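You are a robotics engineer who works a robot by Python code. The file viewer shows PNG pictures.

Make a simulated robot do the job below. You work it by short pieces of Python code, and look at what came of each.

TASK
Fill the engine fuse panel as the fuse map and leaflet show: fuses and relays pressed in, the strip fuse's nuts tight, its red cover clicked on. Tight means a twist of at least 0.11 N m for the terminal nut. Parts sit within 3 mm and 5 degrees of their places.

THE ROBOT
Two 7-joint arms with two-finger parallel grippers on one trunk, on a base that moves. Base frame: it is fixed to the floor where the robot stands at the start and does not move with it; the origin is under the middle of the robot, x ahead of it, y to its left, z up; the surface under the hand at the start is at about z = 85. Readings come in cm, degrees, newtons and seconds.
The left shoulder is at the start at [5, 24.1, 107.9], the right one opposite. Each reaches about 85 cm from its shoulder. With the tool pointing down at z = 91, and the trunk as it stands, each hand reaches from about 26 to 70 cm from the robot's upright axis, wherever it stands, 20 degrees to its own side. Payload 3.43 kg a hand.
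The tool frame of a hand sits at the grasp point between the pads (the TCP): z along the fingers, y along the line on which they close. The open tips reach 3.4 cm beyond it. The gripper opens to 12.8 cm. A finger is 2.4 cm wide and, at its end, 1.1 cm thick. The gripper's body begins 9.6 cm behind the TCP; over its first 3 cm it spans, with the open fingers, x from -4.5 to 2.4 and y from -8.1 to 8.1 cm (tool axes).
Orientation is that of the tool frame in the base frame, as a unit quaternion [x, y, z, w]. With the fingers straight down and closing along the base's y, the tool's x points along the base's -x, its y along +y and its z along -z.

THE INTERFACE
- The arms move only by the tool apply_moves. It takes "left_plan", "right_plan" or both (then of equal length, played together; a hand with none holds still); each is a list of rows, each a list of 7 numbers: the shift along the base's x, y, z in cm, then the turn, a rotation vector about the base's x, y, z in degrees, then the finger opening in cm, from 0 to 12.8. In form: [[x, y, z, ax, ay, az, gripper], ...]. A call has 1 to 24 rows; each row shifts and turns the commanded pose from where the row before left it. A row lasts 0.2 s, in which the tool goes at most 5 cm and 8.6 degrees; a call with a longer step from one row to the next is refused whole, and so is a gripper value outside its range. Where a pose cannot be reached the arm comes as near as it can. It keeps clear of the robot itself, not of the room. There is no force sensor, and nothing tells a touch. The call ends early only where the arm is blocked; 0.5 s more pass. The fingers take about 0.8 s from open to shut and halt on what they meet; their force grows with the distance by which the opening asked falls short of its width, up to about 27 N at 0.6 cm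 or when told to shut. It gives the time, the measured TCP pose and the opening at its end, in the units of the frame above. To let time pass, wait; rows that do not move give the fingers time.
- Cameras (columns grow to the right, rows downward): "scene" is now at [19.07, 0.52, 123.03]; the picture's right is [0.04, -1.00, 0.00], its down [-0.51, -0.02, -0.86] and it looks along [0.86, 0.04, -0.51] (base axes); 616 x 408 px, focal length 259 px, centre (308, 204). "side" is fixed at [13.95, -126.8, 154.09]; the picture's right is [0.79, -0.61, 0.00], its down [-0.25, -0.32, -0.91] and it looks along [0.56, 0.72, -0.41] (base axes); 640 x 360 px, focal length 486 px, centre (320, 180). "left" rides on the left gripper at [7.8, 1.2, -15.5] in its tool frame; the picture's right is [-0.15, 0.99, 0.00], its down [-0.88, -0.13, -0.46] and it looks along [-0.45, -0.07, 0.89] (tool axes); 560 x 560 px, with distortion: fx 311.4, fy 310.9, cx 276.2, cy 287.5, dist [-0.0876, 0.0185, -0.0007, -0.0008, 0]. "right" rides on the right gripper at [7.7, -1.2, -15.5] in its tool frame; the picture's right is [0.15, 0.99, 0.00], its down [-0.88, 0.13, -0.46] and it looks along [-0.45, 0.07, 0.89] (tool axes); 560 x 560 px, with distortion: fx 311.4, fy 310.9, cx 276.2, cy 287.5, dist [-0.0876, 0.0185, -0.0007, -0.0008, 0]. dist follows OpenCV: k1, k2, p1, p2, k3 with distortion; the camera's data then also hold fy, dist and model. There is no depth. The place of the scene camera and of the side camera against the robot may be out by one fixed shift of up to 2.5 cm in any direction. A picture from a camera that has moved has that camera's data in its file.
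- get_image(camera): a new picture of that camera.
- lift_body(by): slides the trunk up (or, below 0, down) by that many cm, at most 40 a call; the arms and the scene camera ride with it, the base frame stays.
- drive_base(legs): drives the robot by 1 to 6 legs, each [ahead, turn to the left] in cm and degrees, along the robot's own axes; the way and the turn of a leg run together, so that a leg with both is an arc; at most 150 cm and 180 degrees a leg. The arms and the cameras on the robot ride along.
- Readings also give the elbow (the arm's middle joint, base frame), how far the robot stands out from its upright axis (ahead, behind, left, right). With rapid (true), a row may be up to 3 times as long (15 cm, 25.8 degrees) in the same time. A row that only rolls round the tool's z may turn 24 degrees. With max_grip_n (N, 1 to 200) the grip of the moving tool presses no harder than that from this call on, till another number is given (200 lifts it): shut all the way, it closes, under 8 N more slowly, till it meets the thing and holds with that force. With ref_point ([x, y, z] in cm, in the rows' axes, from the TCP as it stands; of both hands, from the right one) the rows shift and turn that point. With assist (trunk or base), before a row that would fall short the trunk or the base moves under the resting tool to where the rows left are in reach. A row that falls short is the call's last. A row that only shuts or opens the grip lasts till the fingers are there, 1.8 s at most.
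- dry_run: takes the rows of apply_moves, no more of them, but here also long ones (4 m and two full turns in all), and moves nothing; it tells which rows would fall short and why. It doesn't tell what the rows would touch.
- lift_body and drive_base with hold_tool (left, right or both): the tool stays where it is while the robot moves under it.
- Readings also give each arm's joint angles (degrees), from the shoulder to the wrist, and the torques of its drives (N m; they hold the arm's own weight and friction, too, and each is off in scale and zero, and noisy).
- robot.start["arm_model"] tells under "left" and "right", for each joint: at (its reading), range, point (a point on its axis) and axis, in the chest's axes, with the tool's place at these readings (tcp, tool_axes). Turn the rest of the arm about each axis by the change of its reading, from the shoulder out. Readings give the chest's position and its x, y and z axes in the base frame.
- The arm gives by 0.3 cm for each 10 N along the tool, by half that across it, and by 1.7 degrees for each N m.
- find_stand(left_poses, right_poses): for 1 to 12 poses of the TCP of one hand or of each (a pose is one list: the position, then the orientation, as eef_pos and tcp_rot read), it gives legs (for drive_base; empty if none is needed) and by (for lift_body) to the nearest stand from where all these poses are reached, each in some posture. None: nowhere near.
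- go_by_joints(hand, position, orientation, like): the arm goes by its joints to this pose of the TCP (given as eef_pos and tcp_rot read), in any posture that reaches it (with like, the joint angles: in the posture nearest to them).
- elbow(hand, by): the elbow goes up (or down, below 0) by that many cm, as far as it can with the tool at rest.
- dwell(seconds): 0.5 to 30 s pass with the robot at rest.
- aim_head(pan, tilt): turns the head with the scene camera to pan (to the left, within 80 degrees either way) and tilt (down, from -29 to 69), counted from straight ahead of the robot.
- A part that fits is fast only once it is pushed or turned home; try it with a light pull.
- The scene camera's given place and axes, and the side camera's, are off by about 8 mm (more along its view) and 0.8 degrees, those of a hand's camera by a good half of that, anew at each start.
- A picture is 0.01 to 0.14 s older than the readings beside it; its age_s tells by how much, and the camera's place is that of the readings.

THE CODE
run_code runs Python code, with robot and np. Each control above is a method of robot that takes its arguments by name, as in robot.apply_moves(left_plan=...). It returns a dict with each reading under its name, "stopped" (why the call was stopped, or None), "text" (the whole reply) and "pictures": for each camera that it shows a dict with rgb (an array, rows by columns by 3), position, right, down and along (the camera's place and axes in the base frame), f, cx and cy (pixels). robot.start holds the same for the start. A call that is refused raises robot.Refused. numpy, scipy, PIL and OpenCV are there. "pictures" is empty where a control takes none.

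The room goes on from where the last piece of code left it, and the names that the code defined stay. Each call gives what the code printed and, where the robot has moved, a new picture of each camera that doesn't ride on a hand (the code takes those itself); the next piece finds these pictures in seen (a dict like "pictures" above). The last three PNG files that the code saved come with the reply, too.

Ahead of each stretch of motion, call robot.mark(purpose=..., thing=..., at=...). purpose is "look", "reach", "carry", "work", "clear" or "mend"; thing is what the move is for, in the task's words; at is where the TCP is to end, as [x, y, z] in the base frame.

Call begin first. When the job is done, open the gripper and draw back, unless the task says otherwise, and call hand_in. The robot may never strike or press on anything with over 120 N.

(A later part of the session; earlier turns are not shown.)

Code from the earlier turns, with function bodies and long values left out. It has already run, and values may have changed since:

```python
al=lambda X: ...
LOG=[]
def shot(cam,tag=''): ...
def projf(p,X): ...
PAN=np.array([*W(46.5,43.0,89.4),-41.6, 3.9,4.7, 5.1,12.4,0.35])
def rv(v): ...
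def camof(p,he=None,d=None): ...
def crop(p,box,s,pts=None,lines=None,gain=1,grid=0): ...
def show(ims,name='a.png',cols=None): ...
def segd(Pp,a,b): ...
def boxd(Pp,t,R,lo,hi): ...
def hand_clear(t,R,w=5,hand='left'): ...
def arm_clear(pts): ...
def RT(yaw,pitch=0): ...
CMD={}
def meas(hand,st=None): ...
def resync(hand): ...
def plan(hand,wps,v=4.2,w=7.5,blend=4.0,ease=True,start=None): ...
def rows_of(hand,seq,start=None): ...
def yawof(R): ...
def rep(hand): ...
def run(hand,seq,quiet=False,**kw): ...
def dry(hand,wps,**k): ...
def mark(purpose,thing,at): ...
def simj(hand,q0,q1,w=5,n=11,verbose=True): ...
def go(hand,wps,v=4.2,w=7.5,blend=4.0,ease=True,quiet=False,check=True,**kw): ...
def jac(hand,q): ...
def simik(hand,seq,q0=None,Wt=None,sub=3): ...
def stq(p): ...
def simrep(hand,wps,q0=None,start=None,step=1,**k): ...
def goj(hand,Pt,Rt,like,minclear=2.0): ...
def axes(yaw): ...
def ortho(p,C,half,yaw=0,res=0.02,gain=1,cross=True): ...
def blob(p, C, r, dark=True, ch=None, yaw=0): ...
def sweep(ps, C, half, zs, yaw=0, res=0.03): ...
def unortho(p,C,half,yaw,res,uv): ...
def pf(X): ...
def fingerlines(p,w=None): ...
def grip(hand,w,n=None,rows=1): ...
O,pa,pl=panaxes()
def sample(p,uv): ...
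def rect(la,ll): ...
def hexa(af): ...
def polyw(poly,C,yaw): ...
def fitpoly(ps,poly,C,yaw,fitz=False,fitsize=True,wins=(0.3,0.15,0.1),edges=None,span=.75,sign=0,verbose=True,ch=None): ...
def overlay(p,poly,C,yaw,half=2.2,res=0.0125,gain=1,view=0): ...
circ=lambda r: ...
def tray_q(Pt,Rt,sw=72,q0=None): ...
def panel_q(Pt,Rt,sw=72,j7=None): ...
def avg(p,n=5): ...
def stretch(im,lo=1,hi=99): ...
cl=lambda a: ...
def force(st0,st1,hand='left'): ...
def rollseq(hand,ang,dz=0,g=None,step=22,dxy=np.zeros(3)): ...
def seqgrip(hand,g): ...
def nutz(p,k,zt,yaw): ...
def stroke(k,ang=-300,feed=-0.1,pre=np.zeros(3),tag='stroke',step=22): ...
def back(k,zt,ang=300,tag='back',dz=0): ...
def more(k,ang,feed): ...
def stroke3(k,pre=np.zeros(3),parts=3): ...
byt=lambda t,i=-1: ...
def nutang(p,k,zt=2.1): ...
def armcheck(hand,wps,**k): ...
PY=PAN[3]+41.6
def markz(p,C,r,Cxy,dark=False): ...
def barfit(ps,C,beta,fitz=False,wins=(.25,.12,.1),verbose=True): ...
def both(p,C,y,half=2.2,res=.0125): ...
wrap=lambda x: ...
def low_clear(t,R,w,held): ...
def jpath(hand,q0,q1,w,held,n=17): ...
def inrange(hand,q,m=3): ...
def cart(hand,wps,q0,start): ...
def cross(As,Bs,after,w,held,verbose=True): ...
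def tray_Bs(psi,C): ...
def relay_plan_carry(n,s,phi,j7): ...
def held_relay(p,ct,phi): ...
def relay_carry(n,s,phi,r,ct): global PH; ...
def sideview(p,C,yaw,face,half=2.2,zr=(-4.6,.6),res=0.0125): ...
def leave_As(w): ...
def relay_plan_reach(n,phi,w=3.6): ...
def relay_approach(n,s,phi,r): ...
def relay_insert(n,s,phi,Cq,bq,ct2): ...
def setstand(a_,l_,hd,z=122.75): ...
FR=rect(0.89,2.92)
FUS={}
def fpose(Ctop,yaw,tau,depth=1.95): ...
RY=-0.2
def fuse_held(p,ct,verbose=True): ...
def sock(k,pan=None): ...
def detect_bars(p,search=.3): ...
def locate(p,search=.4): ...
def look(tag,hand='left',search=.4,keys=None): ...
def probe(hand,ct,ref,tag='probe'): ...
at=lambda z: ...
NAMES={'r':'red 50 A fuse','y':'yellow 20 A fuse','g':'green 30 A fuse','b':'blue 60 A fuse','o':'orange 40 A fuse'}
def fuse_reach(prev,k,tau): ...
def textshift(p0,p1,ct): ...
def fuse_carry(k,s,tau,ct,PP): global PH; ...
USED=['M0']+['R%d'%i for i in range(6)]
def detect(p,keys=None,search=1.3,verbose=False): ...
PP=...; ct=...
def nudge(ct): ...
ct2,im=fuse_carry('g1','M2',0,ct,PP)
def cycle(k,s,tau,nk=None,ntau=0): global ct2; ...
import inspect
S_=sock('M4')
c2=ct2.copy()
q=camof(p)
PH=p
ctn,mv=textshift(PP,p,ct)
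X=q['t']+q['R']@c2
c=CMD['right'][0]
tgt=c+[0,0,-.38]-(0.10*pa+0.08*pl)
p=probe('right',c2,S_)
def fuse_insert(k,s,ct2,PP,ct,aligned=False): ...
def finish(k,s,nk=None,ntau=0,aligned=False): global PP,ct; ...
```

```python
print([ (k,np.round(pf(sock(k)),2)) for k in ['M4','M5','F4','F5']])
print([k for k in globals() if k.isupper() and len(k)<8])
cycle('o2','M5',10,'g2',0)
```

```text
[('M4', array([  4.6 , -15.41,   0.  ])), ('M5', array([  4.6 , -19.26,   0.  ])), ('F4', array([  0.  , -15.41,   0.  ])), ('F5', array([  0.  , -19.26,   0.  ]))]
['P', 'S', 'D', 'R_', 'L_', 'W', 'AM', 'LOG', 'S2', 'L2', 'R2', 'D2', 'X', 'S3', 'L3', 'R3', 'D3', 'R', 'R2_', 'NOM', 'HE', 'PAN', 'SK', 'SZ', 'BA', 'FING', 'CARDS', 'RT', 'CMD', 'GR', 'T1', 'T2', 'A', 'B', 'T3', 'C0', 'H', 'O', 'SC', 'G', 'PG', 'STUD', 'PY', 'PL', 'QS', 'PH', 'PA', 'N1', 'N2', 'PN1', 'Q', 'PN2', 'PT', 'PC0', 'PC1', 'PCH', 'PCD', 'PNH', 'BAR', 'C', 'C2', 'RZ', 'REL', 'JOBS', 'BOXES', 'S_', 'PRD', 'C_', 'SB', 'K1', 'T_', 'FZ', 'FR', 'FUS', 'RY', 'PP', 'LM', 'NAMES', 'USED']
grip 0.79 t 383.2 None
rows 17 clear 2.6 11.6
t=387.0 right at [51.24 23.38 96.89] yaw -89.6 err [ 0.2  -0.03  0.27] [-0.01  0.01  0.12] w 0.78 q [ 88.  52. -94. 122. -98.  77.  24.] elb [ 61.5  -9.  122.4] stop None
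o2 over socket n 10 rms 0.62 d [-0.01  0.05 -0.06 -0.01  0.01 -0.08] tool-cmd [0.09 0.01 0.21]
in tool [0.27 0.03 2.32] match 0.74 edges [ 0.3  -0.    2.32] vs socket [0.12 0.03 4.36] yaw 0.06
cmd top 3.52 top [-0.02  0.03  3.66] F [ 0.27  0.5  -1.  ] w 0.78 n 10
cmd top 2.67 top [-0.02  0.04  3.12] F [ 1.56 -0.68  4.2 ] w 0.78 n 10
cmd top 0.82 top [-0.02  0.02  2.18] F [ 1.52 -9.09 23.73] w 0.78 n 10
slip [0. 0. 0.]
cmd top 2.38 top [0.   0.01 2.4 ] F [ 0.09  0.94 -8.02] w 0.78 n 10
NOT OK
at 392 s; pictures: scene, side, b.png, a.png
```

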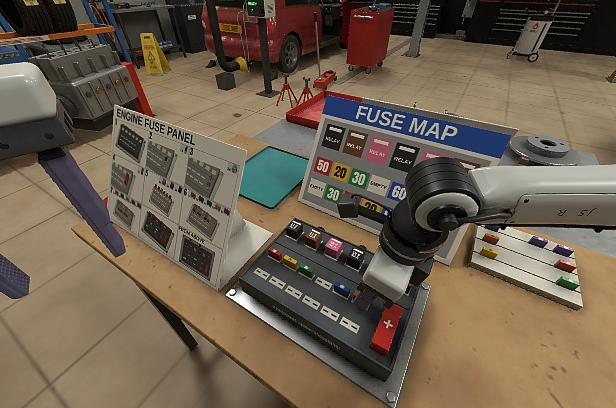

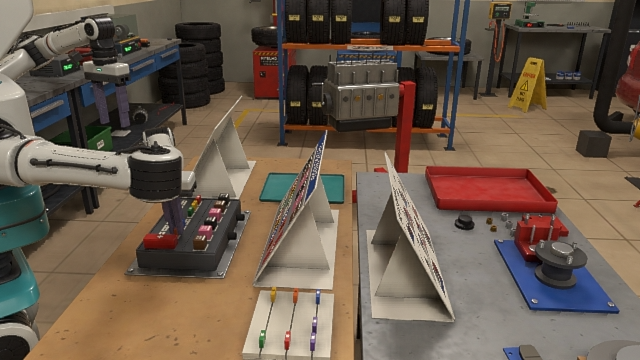

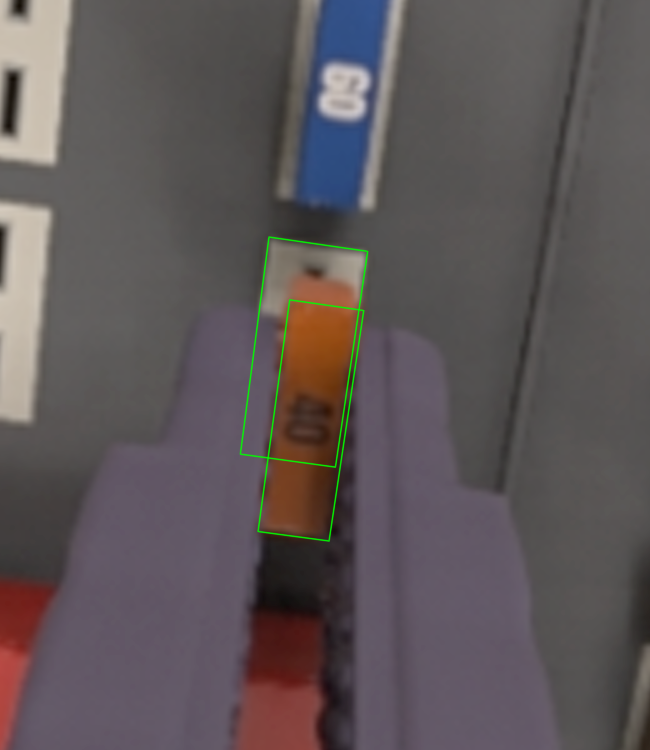

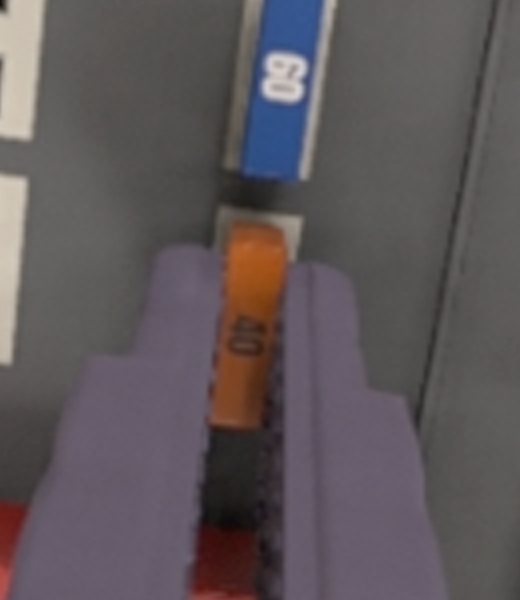

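```python
print(type(LOG),len(LOG))
def tilt_of(p):
    q=camof(p); z=q['R'][:,2]; return np.degrees(np.arctan2(z@pa,-z[2])),np.degrees(np.arctan2(z@pl,-z[2])),wrap(yawof(q['R'])+90-PY)
items=LOG[-45:]
for it in items:
    p=it if isinstance(it,dict) else it[-1]
    tag=p.get('tag') if isinstance(it,dict) else it[0]
    try:
        if 'st' in p: print(tag,'t',p['st'].get('time'),'tilt a,l,yaw',np.round(tilt_of(p),2),'tcp',np.round(pf(camof(p)['t']),2),'d' in p)
    except Exception as e: print(tag,e)
p=avg(look('now','right'),3)
print(textshift(PP,p,ct), fuse_held(p,ct2)[1])
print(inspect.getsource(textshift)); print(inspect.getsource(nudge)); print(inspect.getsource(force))
s=shot('scene','x')
show([crop(p,(205,185,335,335),5,gain=1.6),crop(s,(320,260,420,360),7,gain=1.5)])
```

```text
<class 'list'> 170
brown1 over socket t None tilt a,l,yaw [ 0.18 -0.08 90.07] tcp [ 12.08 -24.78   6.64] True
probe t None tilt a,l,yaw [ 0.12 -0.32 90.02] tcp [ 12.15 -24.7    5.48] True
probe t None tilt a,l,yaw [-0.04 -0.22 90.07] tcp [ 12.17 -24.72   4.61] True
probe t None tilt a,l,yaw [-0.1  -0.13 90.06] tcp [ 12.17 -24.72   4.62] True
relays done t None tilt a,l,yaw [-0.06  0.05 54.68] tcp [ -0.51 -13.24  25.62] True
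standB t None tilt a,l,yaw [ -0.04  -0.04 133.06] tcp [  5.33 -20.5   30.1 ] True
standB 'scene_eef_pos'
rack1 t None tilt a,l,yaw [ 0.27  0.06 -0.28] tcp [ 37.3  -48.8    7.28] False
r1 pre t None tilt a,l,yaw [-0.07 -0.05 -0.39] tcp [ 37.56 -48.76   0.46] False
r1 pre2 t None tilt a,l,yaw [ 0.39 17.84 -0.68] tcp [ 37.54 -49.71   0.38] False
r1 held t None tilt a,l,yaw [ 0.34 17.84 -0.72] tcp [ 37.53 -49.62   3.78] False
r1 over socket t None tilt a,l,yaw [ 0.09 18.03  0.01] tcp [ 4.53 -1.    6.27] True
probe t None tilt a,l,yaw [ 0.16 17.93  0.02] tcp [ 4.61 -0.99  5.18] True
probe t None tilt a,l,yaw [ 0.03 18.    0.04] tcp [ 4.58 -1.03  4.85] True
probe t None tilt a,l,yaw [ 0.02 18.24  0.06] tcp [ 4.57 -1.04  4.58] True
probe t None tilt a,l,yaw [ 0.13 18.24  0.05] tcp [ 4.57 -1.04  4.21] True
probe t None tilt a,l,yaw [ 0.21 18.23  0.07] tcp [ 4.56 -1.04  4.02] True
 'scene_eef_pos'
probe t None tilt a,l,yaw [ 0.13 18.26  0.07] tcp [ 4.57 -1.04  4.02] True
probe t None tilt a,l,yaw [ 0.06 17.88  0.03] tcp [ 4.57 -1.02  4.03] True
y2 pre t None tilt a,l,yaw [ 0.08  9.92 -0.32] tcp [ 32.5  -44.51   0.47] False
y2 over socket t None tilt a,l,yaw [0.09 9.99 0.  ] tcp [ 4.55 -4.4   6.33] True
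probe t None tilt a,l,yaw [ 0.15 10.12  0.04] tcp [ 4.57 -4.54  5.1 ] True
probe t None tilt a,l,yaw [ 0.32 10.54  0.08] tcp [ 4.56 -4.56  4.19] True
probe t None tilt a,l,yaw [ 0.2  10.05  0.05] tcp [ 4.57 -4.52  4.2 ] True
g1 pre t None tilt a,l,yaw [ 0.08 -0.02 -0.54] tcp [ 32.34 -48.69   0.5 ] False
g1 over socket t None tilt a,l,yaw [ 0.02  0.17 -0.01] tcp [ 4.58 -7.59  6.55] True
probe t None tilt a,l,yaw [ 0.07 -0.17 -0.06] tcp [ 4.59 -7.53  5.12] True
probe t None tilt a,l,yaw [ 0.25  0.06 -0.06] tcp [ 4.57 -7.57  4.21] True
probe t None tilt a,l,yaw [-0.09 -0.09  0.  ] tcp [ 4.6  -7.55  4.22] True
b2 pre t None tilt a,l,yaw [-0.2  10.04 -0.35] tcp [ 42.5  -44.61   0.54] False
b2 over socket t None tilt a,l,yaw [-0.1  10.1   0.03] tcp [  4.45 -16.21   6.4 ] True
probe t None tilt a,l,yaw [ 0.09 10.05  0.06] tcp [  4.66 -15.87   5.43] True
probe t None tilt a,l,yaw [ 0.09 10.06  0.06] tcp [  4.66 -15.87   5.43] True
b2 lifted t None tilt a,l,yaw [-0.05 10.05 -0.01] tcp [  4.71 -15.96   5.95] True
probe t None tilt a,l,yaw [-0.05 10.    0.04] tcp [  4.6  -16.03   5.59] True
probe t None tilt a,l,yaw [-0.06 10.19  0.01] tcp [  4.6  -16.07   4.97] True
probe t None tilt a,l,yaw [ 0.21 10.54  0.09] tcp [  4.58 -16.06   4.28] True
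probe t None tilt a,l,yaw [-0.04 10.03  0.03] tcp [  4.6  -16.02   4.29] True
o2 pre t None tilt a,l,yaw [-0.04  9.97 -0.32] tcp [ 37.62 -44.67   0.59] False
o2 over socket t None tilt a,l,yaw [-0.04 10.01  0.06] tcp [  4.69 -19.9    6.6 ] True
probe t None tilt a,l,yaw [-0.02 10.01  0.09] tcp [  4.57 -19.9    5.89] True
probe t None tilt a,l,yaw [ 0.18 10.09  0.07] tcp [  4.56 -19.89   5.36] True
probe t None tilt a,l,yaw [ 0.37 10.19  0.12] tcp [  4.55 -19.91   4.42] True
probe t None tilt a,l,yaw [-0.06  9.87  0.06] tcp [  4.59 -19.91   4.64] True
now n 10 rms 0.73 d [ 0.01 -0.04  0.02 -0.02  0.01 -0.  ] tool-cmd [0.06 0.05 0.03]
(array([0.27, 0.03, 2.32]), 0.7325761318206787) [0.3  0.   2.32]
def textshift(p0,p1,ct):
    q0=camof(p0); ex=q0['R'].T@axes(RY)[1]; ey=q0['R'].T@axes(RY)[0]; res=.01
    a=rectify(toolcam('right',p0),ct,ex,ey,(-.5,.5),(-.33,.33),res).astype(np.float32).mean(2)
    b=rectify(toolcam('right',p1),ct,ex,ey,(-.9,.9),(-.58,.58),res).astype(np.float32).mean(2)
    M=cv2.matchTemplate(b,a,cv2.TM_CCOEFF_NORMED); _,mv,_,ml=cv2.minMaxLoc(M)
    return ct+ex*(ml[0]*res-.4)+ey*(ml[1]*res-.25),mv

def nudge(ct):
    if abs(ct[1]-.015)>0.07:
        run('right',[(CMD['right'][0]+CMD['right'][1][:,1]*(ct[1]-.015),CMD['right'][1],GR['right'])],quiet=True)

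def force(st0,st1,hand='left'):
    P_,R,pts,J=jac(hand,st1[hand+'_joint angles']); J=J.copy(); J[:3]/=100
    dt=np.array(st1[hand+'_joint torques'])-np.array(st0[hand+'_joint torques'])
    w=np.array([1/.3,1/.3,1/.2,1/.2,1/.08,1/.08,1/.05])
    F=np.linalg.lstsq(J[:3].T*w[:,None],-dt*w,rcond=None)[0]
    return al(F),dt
at 392 s; pictures: a.png
```

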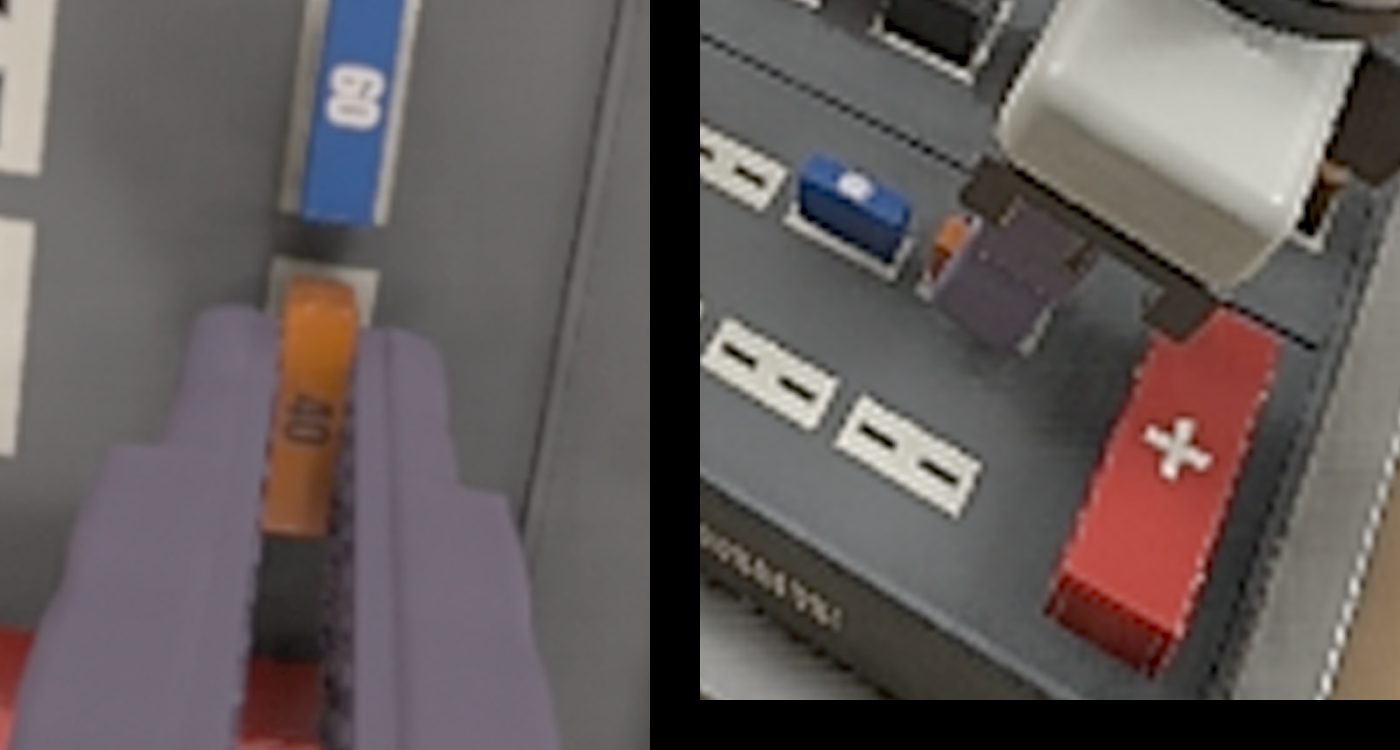

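```python
S_=sock('M5'); c2=ct2.copy(); c2[1]=0.015
c=CMD['right'][0]
tgt=c+[0,0,1.5]
mark('mend','orange fuse',tgt)
go('right',[(tgt,None,None,.7)],check=False,quiet=True)
p=avg(look('o2 lifted','right'),3); q=camof(p); PH0=PH; PH=p
ctn,mv=textshift(PP,p,ct); X=q['t']+q['R']@c2
print('in tool',ctn,'match',mv,'edges',fuse_held(p,ct2)[1],'vs socket',pf(X)-pf(S_),'tilt',tilt_of(p),'F',force(PH0['st'],p['st'],'right')[0])
s=shot('scene','x')
show([crop(p,(205,185,335,335),5,gain=1.5,lines=[projf(q,cl(polyw(FR,X,PY))),projf(q,cl(polyw(rect(1.45,3.3),S_,PY)))]),crop(s,(330,270,400,340),10,gain=1.5)])
```

```text
o2 lifted n 10 rms 0.63 d [ 0.05 -0.03  0.04  0.    0.    0.01] tool-cmd [0.   0.01 0.23]
in tool [0.27 0.03 2.32] match 0.7444048523902893 edges [ 0.29 -0.    2.32] vs socket [-0.05 -0.03  4.11] tilt (np.float64(0.023810457069601314), np.float64(10.019671139901805), np.float64(0.08282057114729469)) F [ 0.15  0.34 -0.52]
at 393 s; pictures: scene, side, a.png
```

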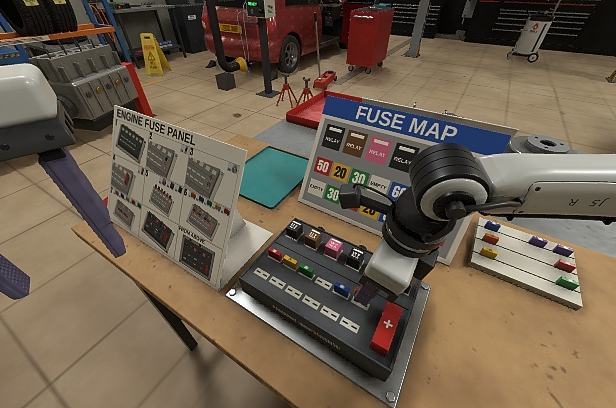

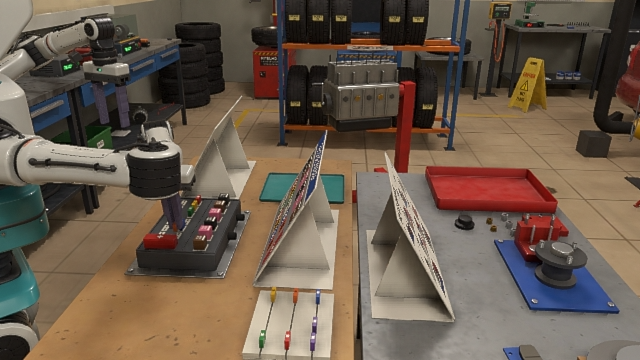

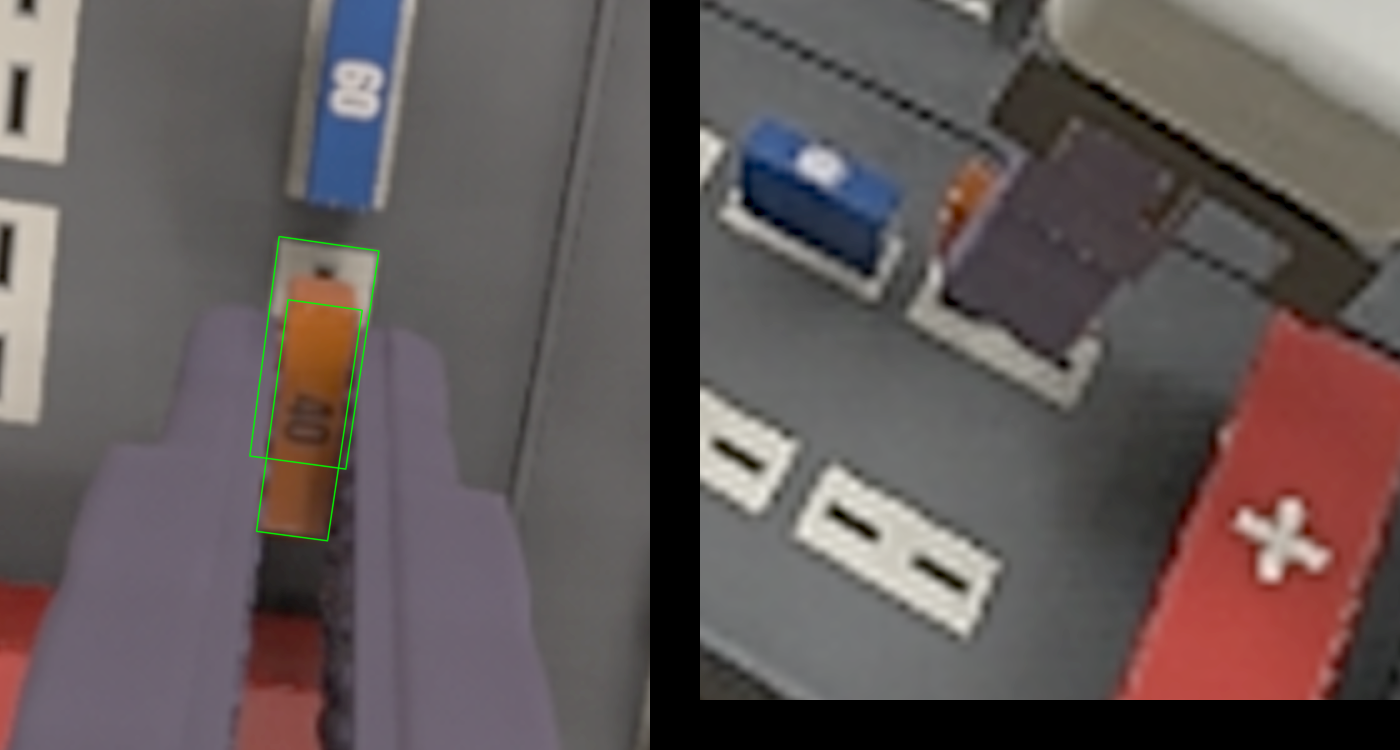

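```python
c=CMD['right'][0]+0.05*pa+0.01*pl; Rc=CMD['right'][1]
at=lambda z:np.array([c[0],c[1],PAN[2]+z-(Rc@c2)[2]])
mark('mend','orange fuse',at(2.05))
go('right',[(at(3.45),None,None,.3),(at(2.6),None,None,.4)],blend=.05,check=False,quiet=True)
p=probe('right',c2,S_); print(np.round(tilt_of(p),2))
if p['top'][2]<3.15:
    go('right',[(at(0.5),None,None,.5)],check=False,quiet=True)
    p=probe('right',c2,S_); print(np.round(tilt_of(p),2),'slip',textshift(PP,p,ct)[0]-ct2)
show([crop(p,(205,185,335,335),5,gain=1.5)])
```

```text
cmd top 2.60 top [-0.    0.03  3.01] F [-0.15 -2.27  5.38] w 0.78 n 10
[ 0.05 10.05  0.08]
cmd top 0.50 top [-0.01  0.01  2.18] F [-1.14 -7.24 30.55] w 0.78 n 10
[ 0.38 10.53  0.18] slip [-0.    0.01 -0.  ]
at 396 s; pictures: scene, side, a.png
```

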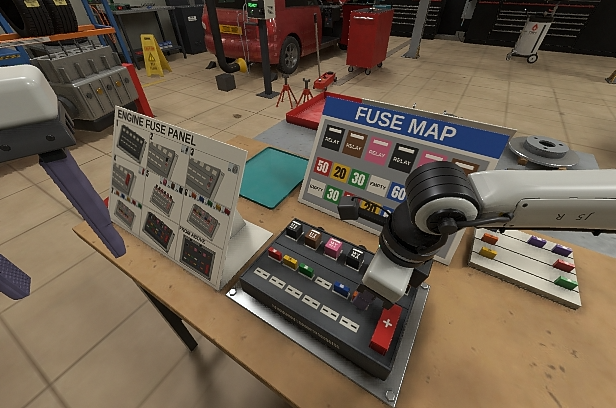

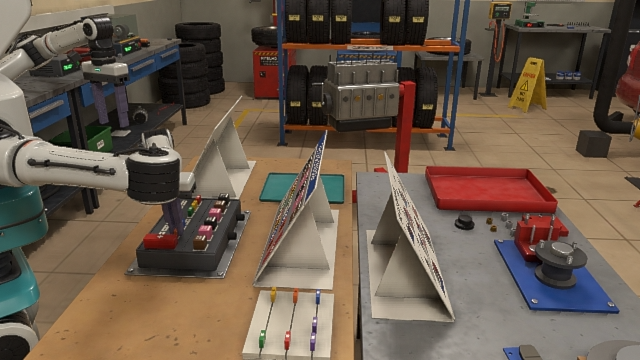

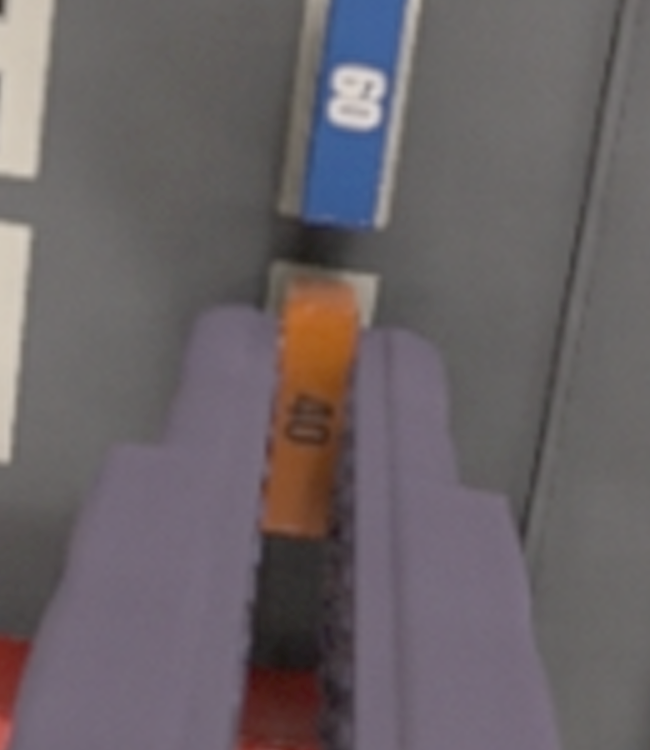

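```python
mark('work','orange fuse',at(2.3))
go('right',[(at(2.2),None,None,.5)],check=False,quiet=True)
p=probe('right',c2,S_)
if p['top'][2]<2.25:
    go('right',[(at(2.38),None,None,.3)],check=False,quiet=True)
    p=probe('right',c2,S_)
# earlier pull tests, torque-based
ref=None
for it in LOG:
    p_=it if isinstance(it,dict) else it[-1]
    tag=p_.get('tag') if isinstance(it,dict) else it[0]
    if not isinstance(p_,dict) or 'st' not in p_: continue
    if 'over socket' in tag or 'lifted' in tag: ref=p_; print('\n',tag,end=': ')
    elif tag=='probe' and ref is not None:
        try:
            h=p_.get('cam',p_.get('name',None)); 
            hand='right' if np.linalg.norm(np.array(p_['st']['right_eef_pos'])-camof(p_)['t'])<1 else 'left'
            print('(z %.2f F %.1f)'%(pf(camof(p_)['t'])[2],force(ref['st'],p_['st'],hand)[0][2]),end=' ')
        except Exception as e: print('err',e,end=' ')
```

```text
cmd top 2.20 top [0.01 0.04 2.19] F [ 0.41  2.09 -5.09] w 0.78 n 10
cmd top 2.38 top [0.01 0.03 2.35] F [-0.13  0.45 -7.96] w 0.78 n 10

 lifted: 
 lifted: 
 lifted: 
 strip lifted: (z 4.98 F -12.2) (z 4.85 F -11.6) (z 4.62 F -12.0) (z 4.59 F -9.8) (z 4.51 F -7.6) (z 4.51 F -4.9) (z 4.51 F -0.5) (z 4.50 F 4.2) (z 4.51 F 5.3) (z 4.53 F 7.3) (z 4.51 F -15.1) (z 4.51 F -17.4) 
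 black2 over socket: (z 5.49 F 4.6) (z 5.26 F 9.4) (z 5.09 F 12.8) (z 4.69 F 14.1) (z 4.68 F 19.7) (z 4.66 F 29.6) (z 4.65 F -3.7) 
 brown2 over socket: (z 5.33 F 0.2) (z 4.51 F 18.1) (z 4.51 F -4.3) 
 pink2 over socket: (z 5.35 F 3.4) (z 4.51 F 18.5) (z 4.51 F -6.7) 
 black1 over socket: (z 5.39 F 1.3) (z 4.59 F 18.9) (z 4.59 F -4.0) 
 pink1 over socket: (z 5.41 F 3.2) (z 4.59 F 16.7) (z 4.58 F -3.6) 
 brown1 over socket: (z 5.48 F 2.8) (z 4.61 F 15.8) (z 4.62 F -3.8) 
 r1 over socket: (z 5.18 F 1.5) (z 4.85 F 5.6) (z 4.58 F 7.3) (z 4.21 F 9.6) (z 4.02 F 13.0) (z 4.02 F 19.3) (z 4.03 F -4.6) 
 y2 over socket: (z 5.10 F 2.3) (z 4.19 F 17.4) (z 4.20 F -6.8) 
 g1 over socket: (z 5.12 F 5.5) (z 4.21 F 23.6) (z 4.22 F -5.9) 
 b2 over socket: (z 5.43 F 5.7) (z 5.43 F 5.7) 
 b2 lifted: (z 5.59 F 0.6) (z 4.97 F 3.2) (z 4.28 F 23.1) (z 4.29 F -4.5) 
 o2 over socket: (z 5.89 F -1.0) (z 5.36 F 4.2) (z 4.42 F 23.7) (z 4.64 F -8.0) 
 o2 lifted: (z 5.25 F 5.4) (z 4.41 F 30.6) (z 4.42 F -5.1) (z 4.59 F -8.0)
at 397 s; pictures: scene, side
```

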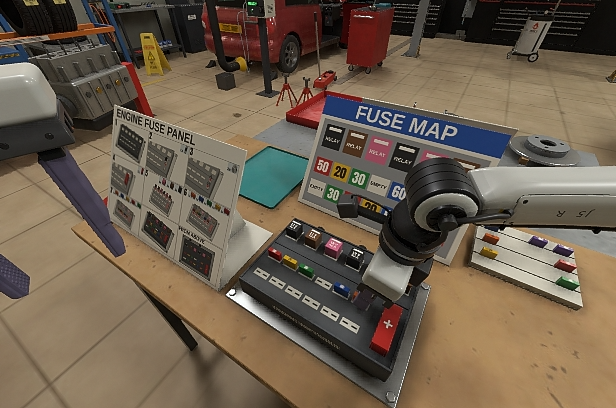

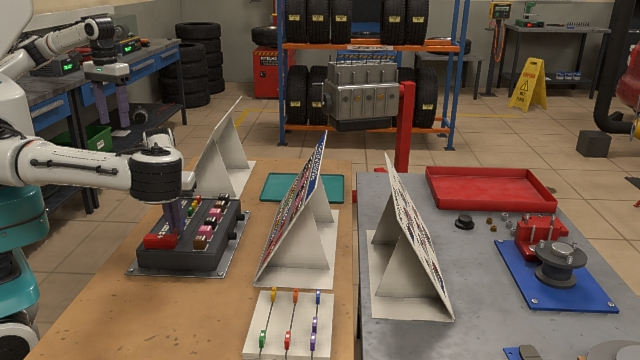

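```python
mark('mend','orange fuse',at(2.1))
go('right',[(at(3.55),None,None,.7)],check=False,quiet=True)
p=probe('right',c2,S_)
assert p['top'][2]>3.55 and np.linalg.norm(p['top'][:2])<.1
go('right',[(at(2.7),None,None,.4),(at(0.75),None,None,.5)],blend=.05,check=False,quiet=True)
p=probe('right',c2,S_); z=p['top'][2]; print('slip',textshift(PP,p,ct)[0]-ct2)
assert z<2.23
mark('work','orange fuse',at(2.15))
go('right',[(at(2.15),None,None,.5)],check=False,quiet=True)
p=probe('right',c2,S_)
print('holds',p['top'][2]<z+.05)
```

```text
cmd top 3.55 top [ 0.06 -0.01  3.87] F [-0.05 -1.41  2.32] w 0.78 n 10
cmd top 0.75 top [-0.01  0.02  2.18] F [ 0.93 -6.69 25.53] w 0.78 n 10
slip [-0.    0.01 -0.  ]
cmd top 2.15 top [0.01 0.04 2.19] F [-0.55  4.16 -5.4 ] w 0.78 n 10
holds True
at 401 s; pictures: scene, side
```

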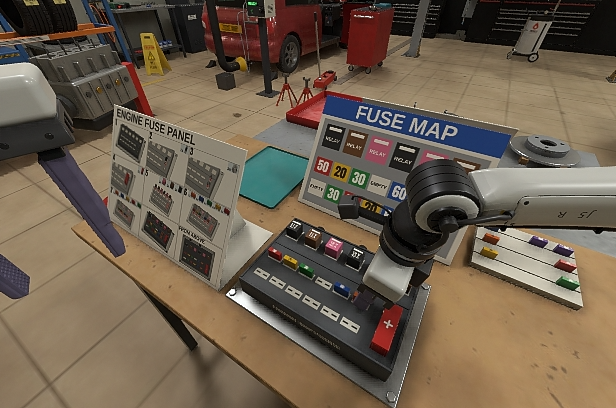

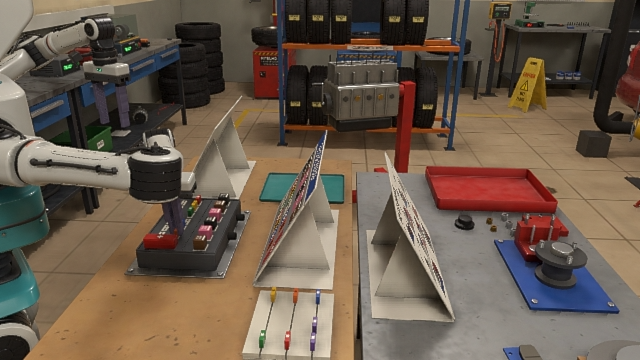

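```python
def fuse_insert(k,s,ct2,PP,ct,aligned=False):
    ct2=ct2.copy(); ctx=ct2.copy(); ct2[1]=0.015
    S_=sock(s); q=camof(PH); X=q['t']+q['R']@ct2; off=(q['t']-CMD['right'][0])[2]*.6
    if aligned: c=CMD['right'][0].copy(); Rc=CMD['right'][1]
    else:
        c=CMD['right'][0]+.8*(S_-X)*[1,1,0]; Rc=rv([0,0,-wrap(yawof(q['R'])+90-PY)])@CMD['right'][1]; c=c+(CMD['right'][1]@ct2-Rc@ct2)
    at=lambda z:np.array([c[0],c[1],PAN[2]+z-(Rc@ct2)[2]])
    mark('work',NAMES[k[0]],at(2.05))
    im=lambda:crop(p,(205,185,335,335),4,gain=1.3)
    if not aligned:
        go('right',[(at(3.7-off),Rc,None,.4)],check=False,quiet=True)
        p=probe('right',ct2,S_); e=p['top'][0]*pa+p['top'][1]*pl; off=p['top'][2]-(3.7-off)
        if np.linalg.norm(e)>.25: print('far off'); return False,im()
        c=c-.9*e
        go('right',[(at(3.42-off),None,None,.25),(at(2.75-off),None,None,.4)],blend=.05,check=False,quiet=True)
    else: go('right',[(at(2.75-off),None,None,.4)],check=False,quiet=True)
    p=probe('right',ct2,S_)
    if p['top'][2]>3.15 or np.linalg.norm(textshift(PP,p,ct)[0]-ctx)>.08: print('blades not in'); return False,im()
    go('right',[(at(0.95-off),None,None,.47)],check=False,quiet=True)
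    p=probe('right',ct2,S_); z=p['top'][2]; sl=textshift(PP,p,ct)[0]-ctx; print('slip',sl)
    if z>2.25 or np.linalg.norm(sl)>.08: print('not home'); return False,im()
    go('right',[(at(z-off+0.12),None,None,.5)],check=False,quiet=True)
    p=probe('right',ct2,S_)
    return p['top'][2]<z+.05,im()
USED.append('M5'); mark('clear','orange fuse',CMD['right'][0]+[0,0,4]); grip('right',2.0)
PP,ct,im=fuse_reach('o2','g2',0); show([im])
```

```text
grip 1.99 t 402.3 None
rows 17 clear 9.4 17.7 [  85.   86. -101.   80.  -87.   74.  -53.]
t=406.1 right at [79.22 -9.94 90.77] yaw -90.1 err [0.13 0.02 0.12] [-0.16  0.18  0.11] w 2.07 q [ 81.  86. -97.  79. -88.  75. -53.] elb [ 55.1 -25.6 122.2] stop None
fit [ 79.19 -10.09  88.6 ] yaw 0.2 grow -0.086 med res 0.007 36
fuse in tool [-0.1   0.02  2.19] expected [0.   0.   2.05]
at 406 s; pictures: scene, side, a.png
```

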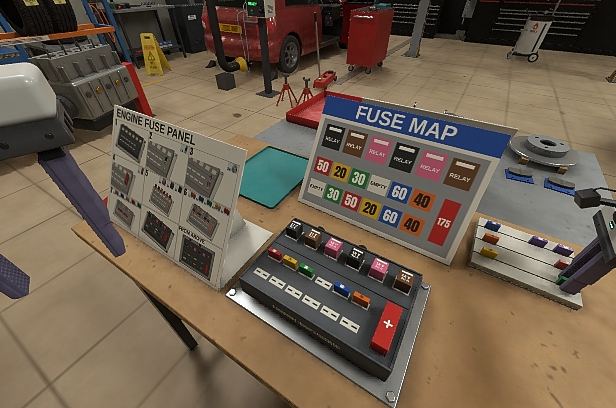

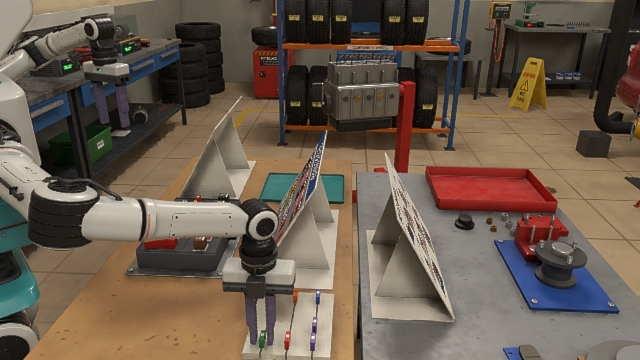

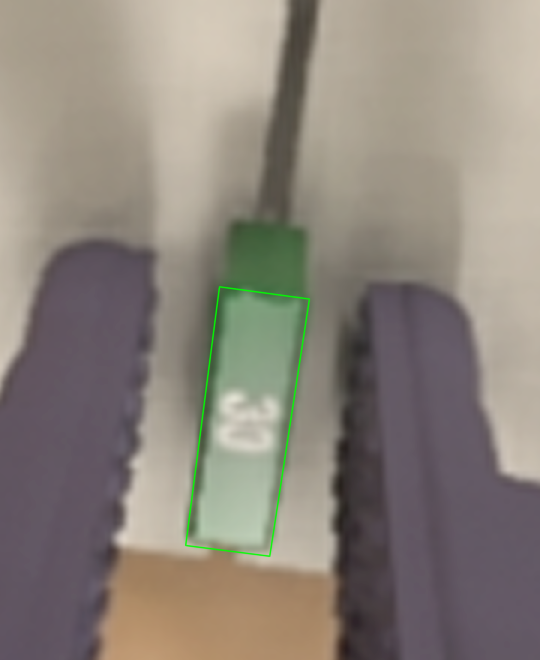

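```python
for k,s,tau in [('g2','F1',0),('r2','F2',0),('y1','F3',0),('y1','F3',8),('b1','F4',20),('b1','F4',25),('o1','F5',20),('o1','F5',25)]:
    R=RT(PY-90,-tau); t,Rg=fpose(FUS[k],RY,tau,depth=2.05); c0=Rg.T@(FUS[k]-t)
    hs=[hand_clear(sock(s)+[0,0,z]-R@c0,R,2.0,'right') for z in (1.9,4.15,7)]
    hr=[hand_clear(t+[0,0,z],Rg,2.2,'right') for z in (0,2.2,5.5)]
    print(k,s,tau,'socket clear',np.round(hs,1),'rack clear',np.round(hr,1),'c0',c0,'fuse at',al(FUS[k]))
```

```text
g2 F1 0 socket clear [4.3 5.4 6.8] rack clear [ 9.4  9.7 10.5] c0 [0.   0.   2.05] fuse at [79.09 -9.97 88.6 ]
r2 F2 0 socket clear [5.8 6.6 7.9] rack clear [9.1 9.1 9.2] c0 [0.   0.   2.05] fuse at [ 84.14 -10.04  88.6 ]
y1 F3 0 socket clear [ 8.8  9.4 10.3] rack clear [2.4 2.7 2.7] c0 [0.   0.   2.05] fuse at [79.19  4.38 88.6 ]
y1 F3 8 socket clear [11.3 11.8 12.7] rack clear [3.  4.1 4.5] c0 [ 0.12 -0.    2.15] fuse at [79.19  4.38 88.6 ]
b1 F4 20 socket clear [18.8 19.2 19.8] rack clear [1.  1.1 2. ] c0 [0.24 0.   2.3 ] fuse at [89.22  4.37 88.6 ]
b1 F4 25 socket clear [20.5 20.9 21.4] rack clear [2.8 2.8 3.5] c0 [ 0.27 -0.    2.36] fuse at [89.22  4.37 88.6 ]
o1 F5 20 socket clear [22.5 22.8 23.3] rack clear [1.1 1.5 2.7] c0 [0.24 0.   2.3 ] fuse at [84.2   4.37 88.6 ]
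o1 F5 25 socket clear [23.8 24.4 25. ] rack clear [2.8 3.  3.9] c0 [ 0.27 -0.    2.36] fuse at [84.2   4.37 88.6 ]
at 406 s; pictures: none, as the robot has not moved
```

```python
cycle('g2','F1',0,'r2',0)
```

```text
grip 0.79 t 406.6 None
rows 21 clear 5.5 12.2
t=411.3 right at [46.21 39.68 96.84] yaw -89.5 err [-0.14  0.13  0.26] [-0.02 -0.09  0.19] w 0.78 q [ 88.  13. -93.  83. -91.  86.  23.] elb [ 56.1  11.3 122.4] stop None
g2 over socket n 4 rms 0.35 d [-0.01 -0.   -0.03 -0.02  0.   -0.07] tool-cmd [-0.19  0.1   0.24]
in tool [-0.12 -0.02  2.19] match 0.85 edges [-0.11  0.01  2.19] vs socket [-0.2   0.08  4.39] yaw 0.11
cmd top 3.56 top [0.06 0.   3.7 ] F [-0.37 -0.   -0.45] w 0.78 n 4
cmd top 2.61 top [ 0.02 -0.02  2.95] F [-1.6  -1.96  3.55] w 0.78 n 4
cmd top 0.81 top [ 0.01 -0.05  2.  ] F [-0.7  -6.36 18.48] w 0.78 n 4
slip [0. 0. 0.]
cmd top 1.97 top [ 0.01 -0.05  1.99] F [-1.75 -0.5  -3.15] w 0.78 n 4
holds
grip 2.03 t 416.3 None
rows 22 clear 4.9 11.7 [ 82.  77. -99.  62. -84.  75. -62.]
t=421.0 right at [84.07 -9.97 90.77] yaw -90.0 err [-0.07  0.07  0.12] [0.05 0.09 0.19] w 2.1 q [ 80.  77. -95.  62. -85.  76. -62.] elb [ 57.4 -21.6 121.4] stop None
fit [ 84.06 -10.15  88.6 ] yaw 0.0 grow -0.085 med res 0.006 36
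fuse in tool [-0.17  0.01  2.19] expected [0.   0.   2.05]
at 421 s; pictures: scene, side, b.png, a.png
```

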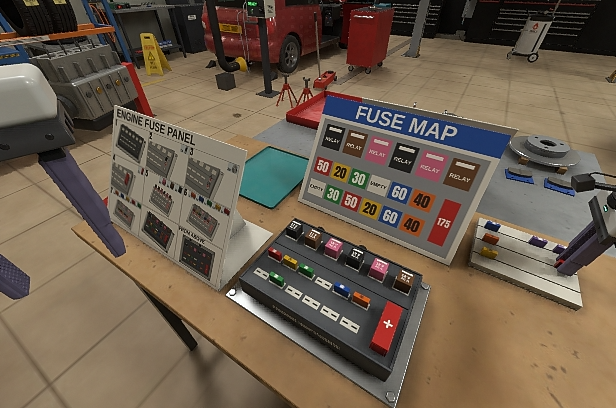

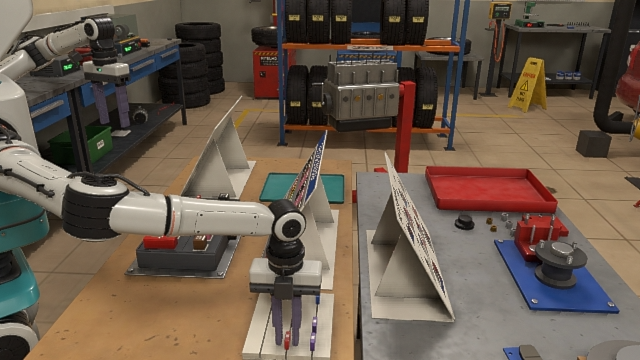

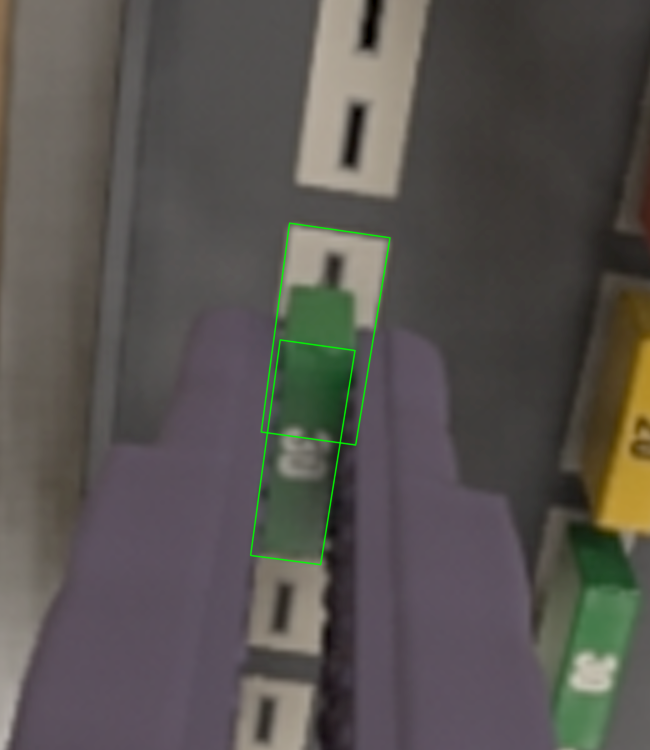

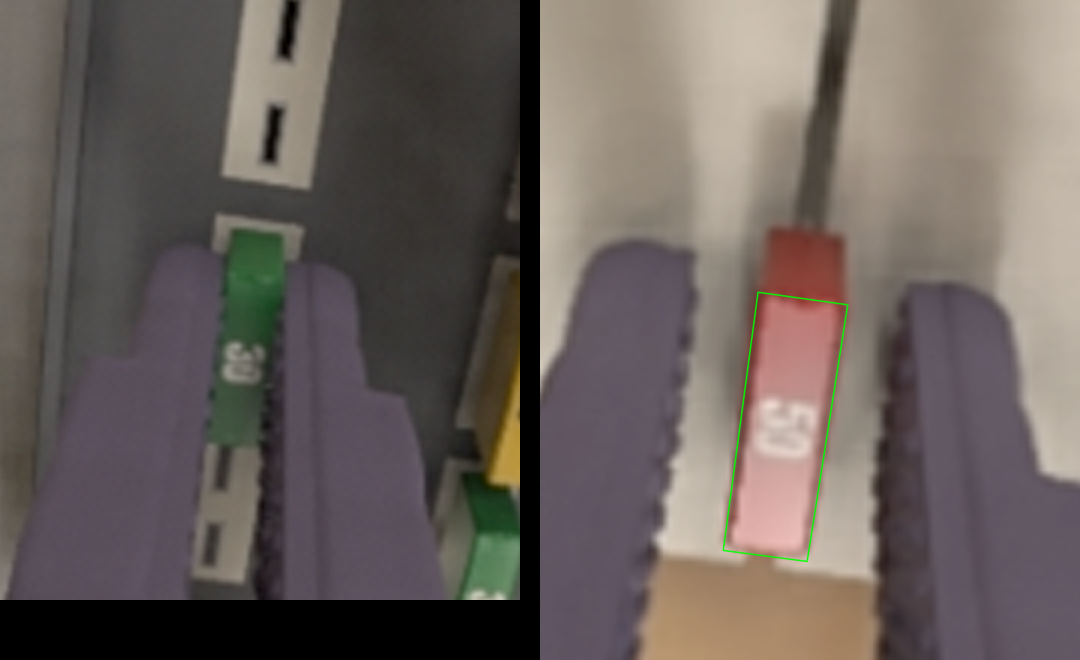

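```python
cycle('r2','F2',0,'y1',8)
```

```text
grip 0.78 t 421.8 None
rows 21 clear 6.6 14.9
t=426.5 right at [46.44 35.91 96.95] yaw -89.6 err [0.06 0.15 0.36] [ 0.01 -0.01  0.07] w 0.78 q [ 89.  20. -94.  93. -91.  86.  26.] elb [ 58.2   8.3 122.5] stop None
r2 over socket n 5 rms 0.41 d [ 0.1   0.08 -0.02  0.   -0.01 -0.02] tool-cmd [0.03 0.21 0.33]
in tool [-0.18 -0.03  2.19] match 0.81 edges [-0.18  0.01  2.19] vs socket [0.01 0.2  4.48] yaw 0.09
cmd top 3.50 top [-0.05 -0.06  3.81] F [-0.23 -0.41  0.67] w 0.78 n 5
cmd top 2.44 top [-0.   -0.01  2.79] F [ 0.39 -0.62  3.  ] w 0.78 n 5
cmd top 0.64 top [-0.02 -0.01  2.05] F [ 3.25 -5.42 23.54] w 0.78 n 5
slip [-0.    0.01 -0.  ]
cmd top 1.87 top [-0.01 -0.01  2.06] F [ 2.72  2.11 -0.72] w 0.78 n 5
holds
grip 2.0 t 431.8 None
rows 19 clear 3.0 8.7 [ 83.  73. -98.  78. -83.  69. -43.]
t=436.0 right at [79.22  4.03 90.89] yaw -90.0 err [0.04 0.07 0.17] [0.02 0.02 0.19] w 2.17 q [ 83.  73. -97.  78. -84.  70. -43.] elb [ 58.5 -19.8 121.5] stop None
fit [79.19  4.3  88.6 ] yaw 1.4 grow -0.037 med res 0.007 32
fuse in tool [-0.07  0.02  2.29] expected [ 0.12 -0.    2.15]
at 436 s; pictures: scene, side, b.png, a.png
```

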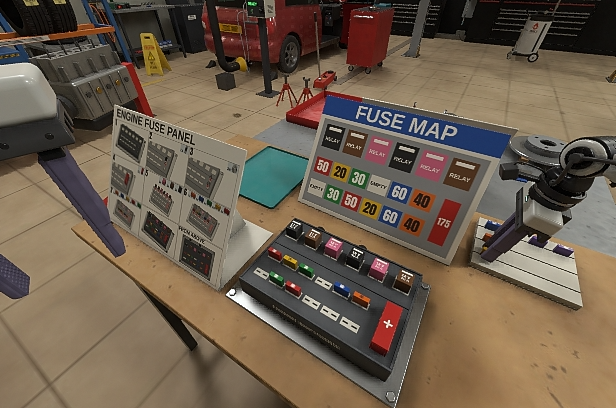

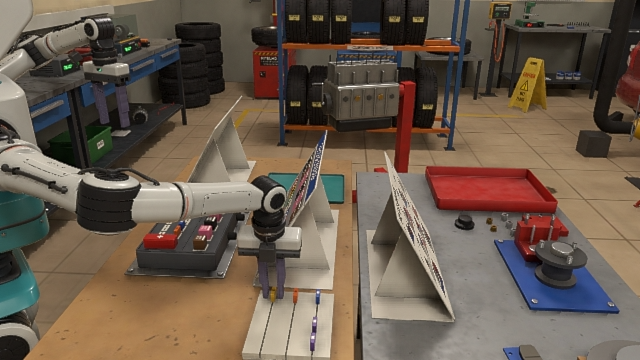

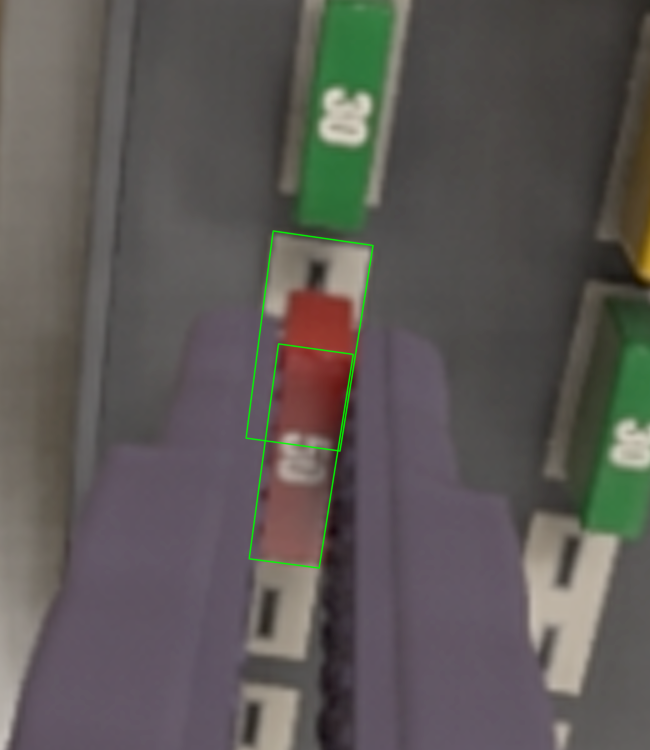

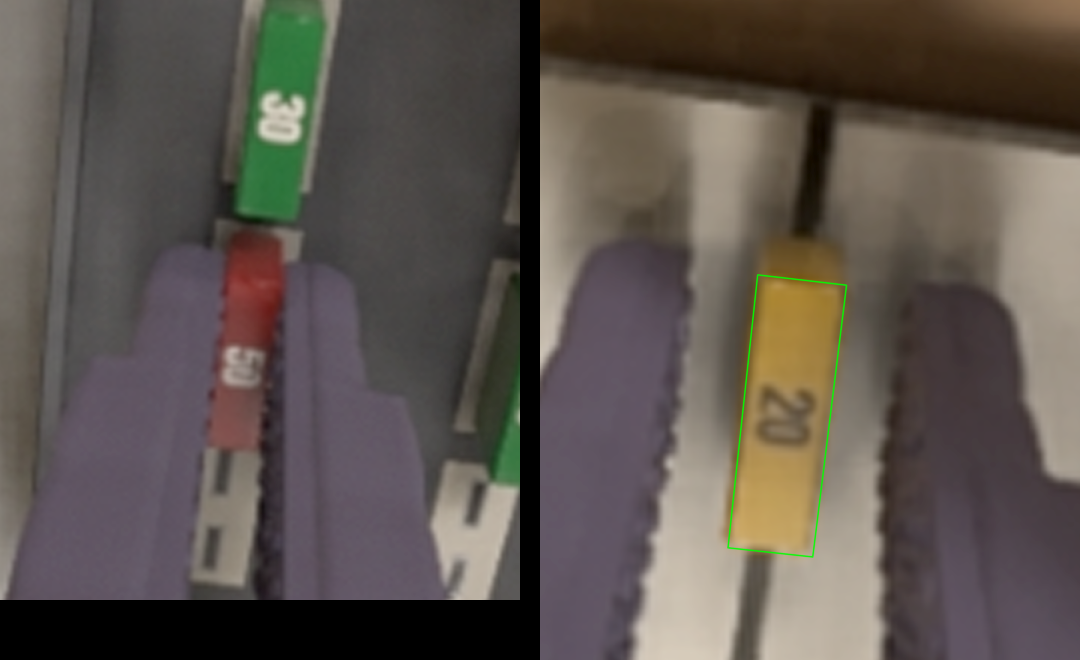

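```python
def fuse_insert(k,s,ct2,PP,ct,aligned=False):
    ct2=ct2.copy(); ctx=ct2.copy(); ct2[1]=0.015
    S_=sock(s); q=camof(PH); X=q['t']+q['R']@ct2; off=(q['t']-CMD['right'][0])[2]*.6
    if aligned: c=CMD['right'][0].copy(); Rc=CMD['right'][1]
    else:
        c=CMD['right'][0]+.8*(S_-X)*[1,1,0]; Rc=rv([0,0,-wrap(yawof(q['R'])+90-PY)])@CMD['right'][1]; c=c+(CMD['right'][1]@ct2-Rc@ct2)
    at=lambda z:np.array([c[0],c[1],PAN[2]+z-(Rc@ct2)[2]])
    mark('work',NAMES[k[0]],at(2.05))
    im=lambda:crop(p,(205,185,335,335),4,gain=1.3)
    if not aligned:
        go('right',[(at(3.7-off),Rc,None,.4)],check=False,quiet=True)
        p=probe('right',ct2,S_); e=p['top'][0]*pa+p['top'][1]*pl; off=p['top'][2]-(3.7-off)
        if np.linalg.norm(e)>.25: print('far off'); return False,im()
        c=c-.9*e
        go('right',[(at(3.42-off),None,None,.25),(at(2.75-off),None,None,.4)],blend=.05,check=False,quiet=True)
    else: go('right',[(at(2.75-off),None,None,.4)],check=False,quiet=True)
    p=probe('right',ct2,S_)
    if p['top'][2]>3.15 or np.linalg.norm(textshift(PP,p,ct)[0]-ctx)>.08: print('blades not in'); return False,im()
    go('right',[(at(0.95-off),None,None,.47)],check=False,quiet=True)
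    p=probe('right',ct2,S_); z=p['top'][2]; sl=textshift(PP,p,ct)[0]-ctx; print('slip',sl)
    if z>2.25 or np.linalg.norm(sl)>.08: print('not home'); return False,im()
    go('right',[(at(z-.5*off-.09+0.15),None,None,.5)],check=False,quiet=True)
    p=probe('right',ct2,S_)
    return p['top'][2]<z+.05,im()
cycle('y1','F3',8,'b1',25)
```

```text
grip 0.78 t 436.8 None
rows 18 clear 3.3 8.9
t=440.8 right at [46.25 31.6  97.01] yaw -89.7 err [-0.15  0.1   0.34] [ 0.18 -0.01 -0.05] w 0.78 q [ 89.  32. -95. 111. -97.  79.  32.] elb [ 60.3   2.1 122.8] stop None
y1 over socket n 7 rms 0.46 d [ 0.08 -0.01 -0.04  0.    0.02 -0.02] tool-cmd [-0.11  0.15  0.32]
in tool [-0.05  0.03  2.29] match 0.74 edges [-0.05  0.07  2.29] vs socket [-0.08  0.17  4.47] yaw -0.03
cmd top 3.51 top [ 0.1  -0.    3.83] F [ 0.1  -0.61  1.48] w 0.78 n 7
cmd top 2.43 top [-0.01 -0.02  2.86] F [ 2.21 -0.54  4.49] w 0.78 n 6
cmd top 0.63 top [-0.02 -0.02  2.03] F [ 2.08 -6.02 24.35] w 0.78 n 6
slip [0. 0. 0.]
cmd top 1.92 top [-0.01 -0.01  2.04] F [ 3.69  3.7  -3.43] w 0.78 n 6
holds
grip 1.98 t 445.9 None
rows 20 clear 2.7 12.5 [ 77.  59. -96.  32. -53.  70. -82.]
t=450.4 right at [89.21  3.11 90.86] yaw -90.3 err [-0.01 -0.02  0.24] [-0.12 -0.09 -0.12] w 2.09 q [ 78.  60. -97.  34. -54.  70. -81.] elb [ 60.6 -13.4 119.5] stop None
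fit [89.17  4.4  88.6 ] yaw 0.0 grow -0.003 med res 0.008 33
fuse in tool [0.18 0.03 2.56] expected [ 0.27 -0.    2.36]
at 450 s; pictures: scene, side, b.png, a.png
```

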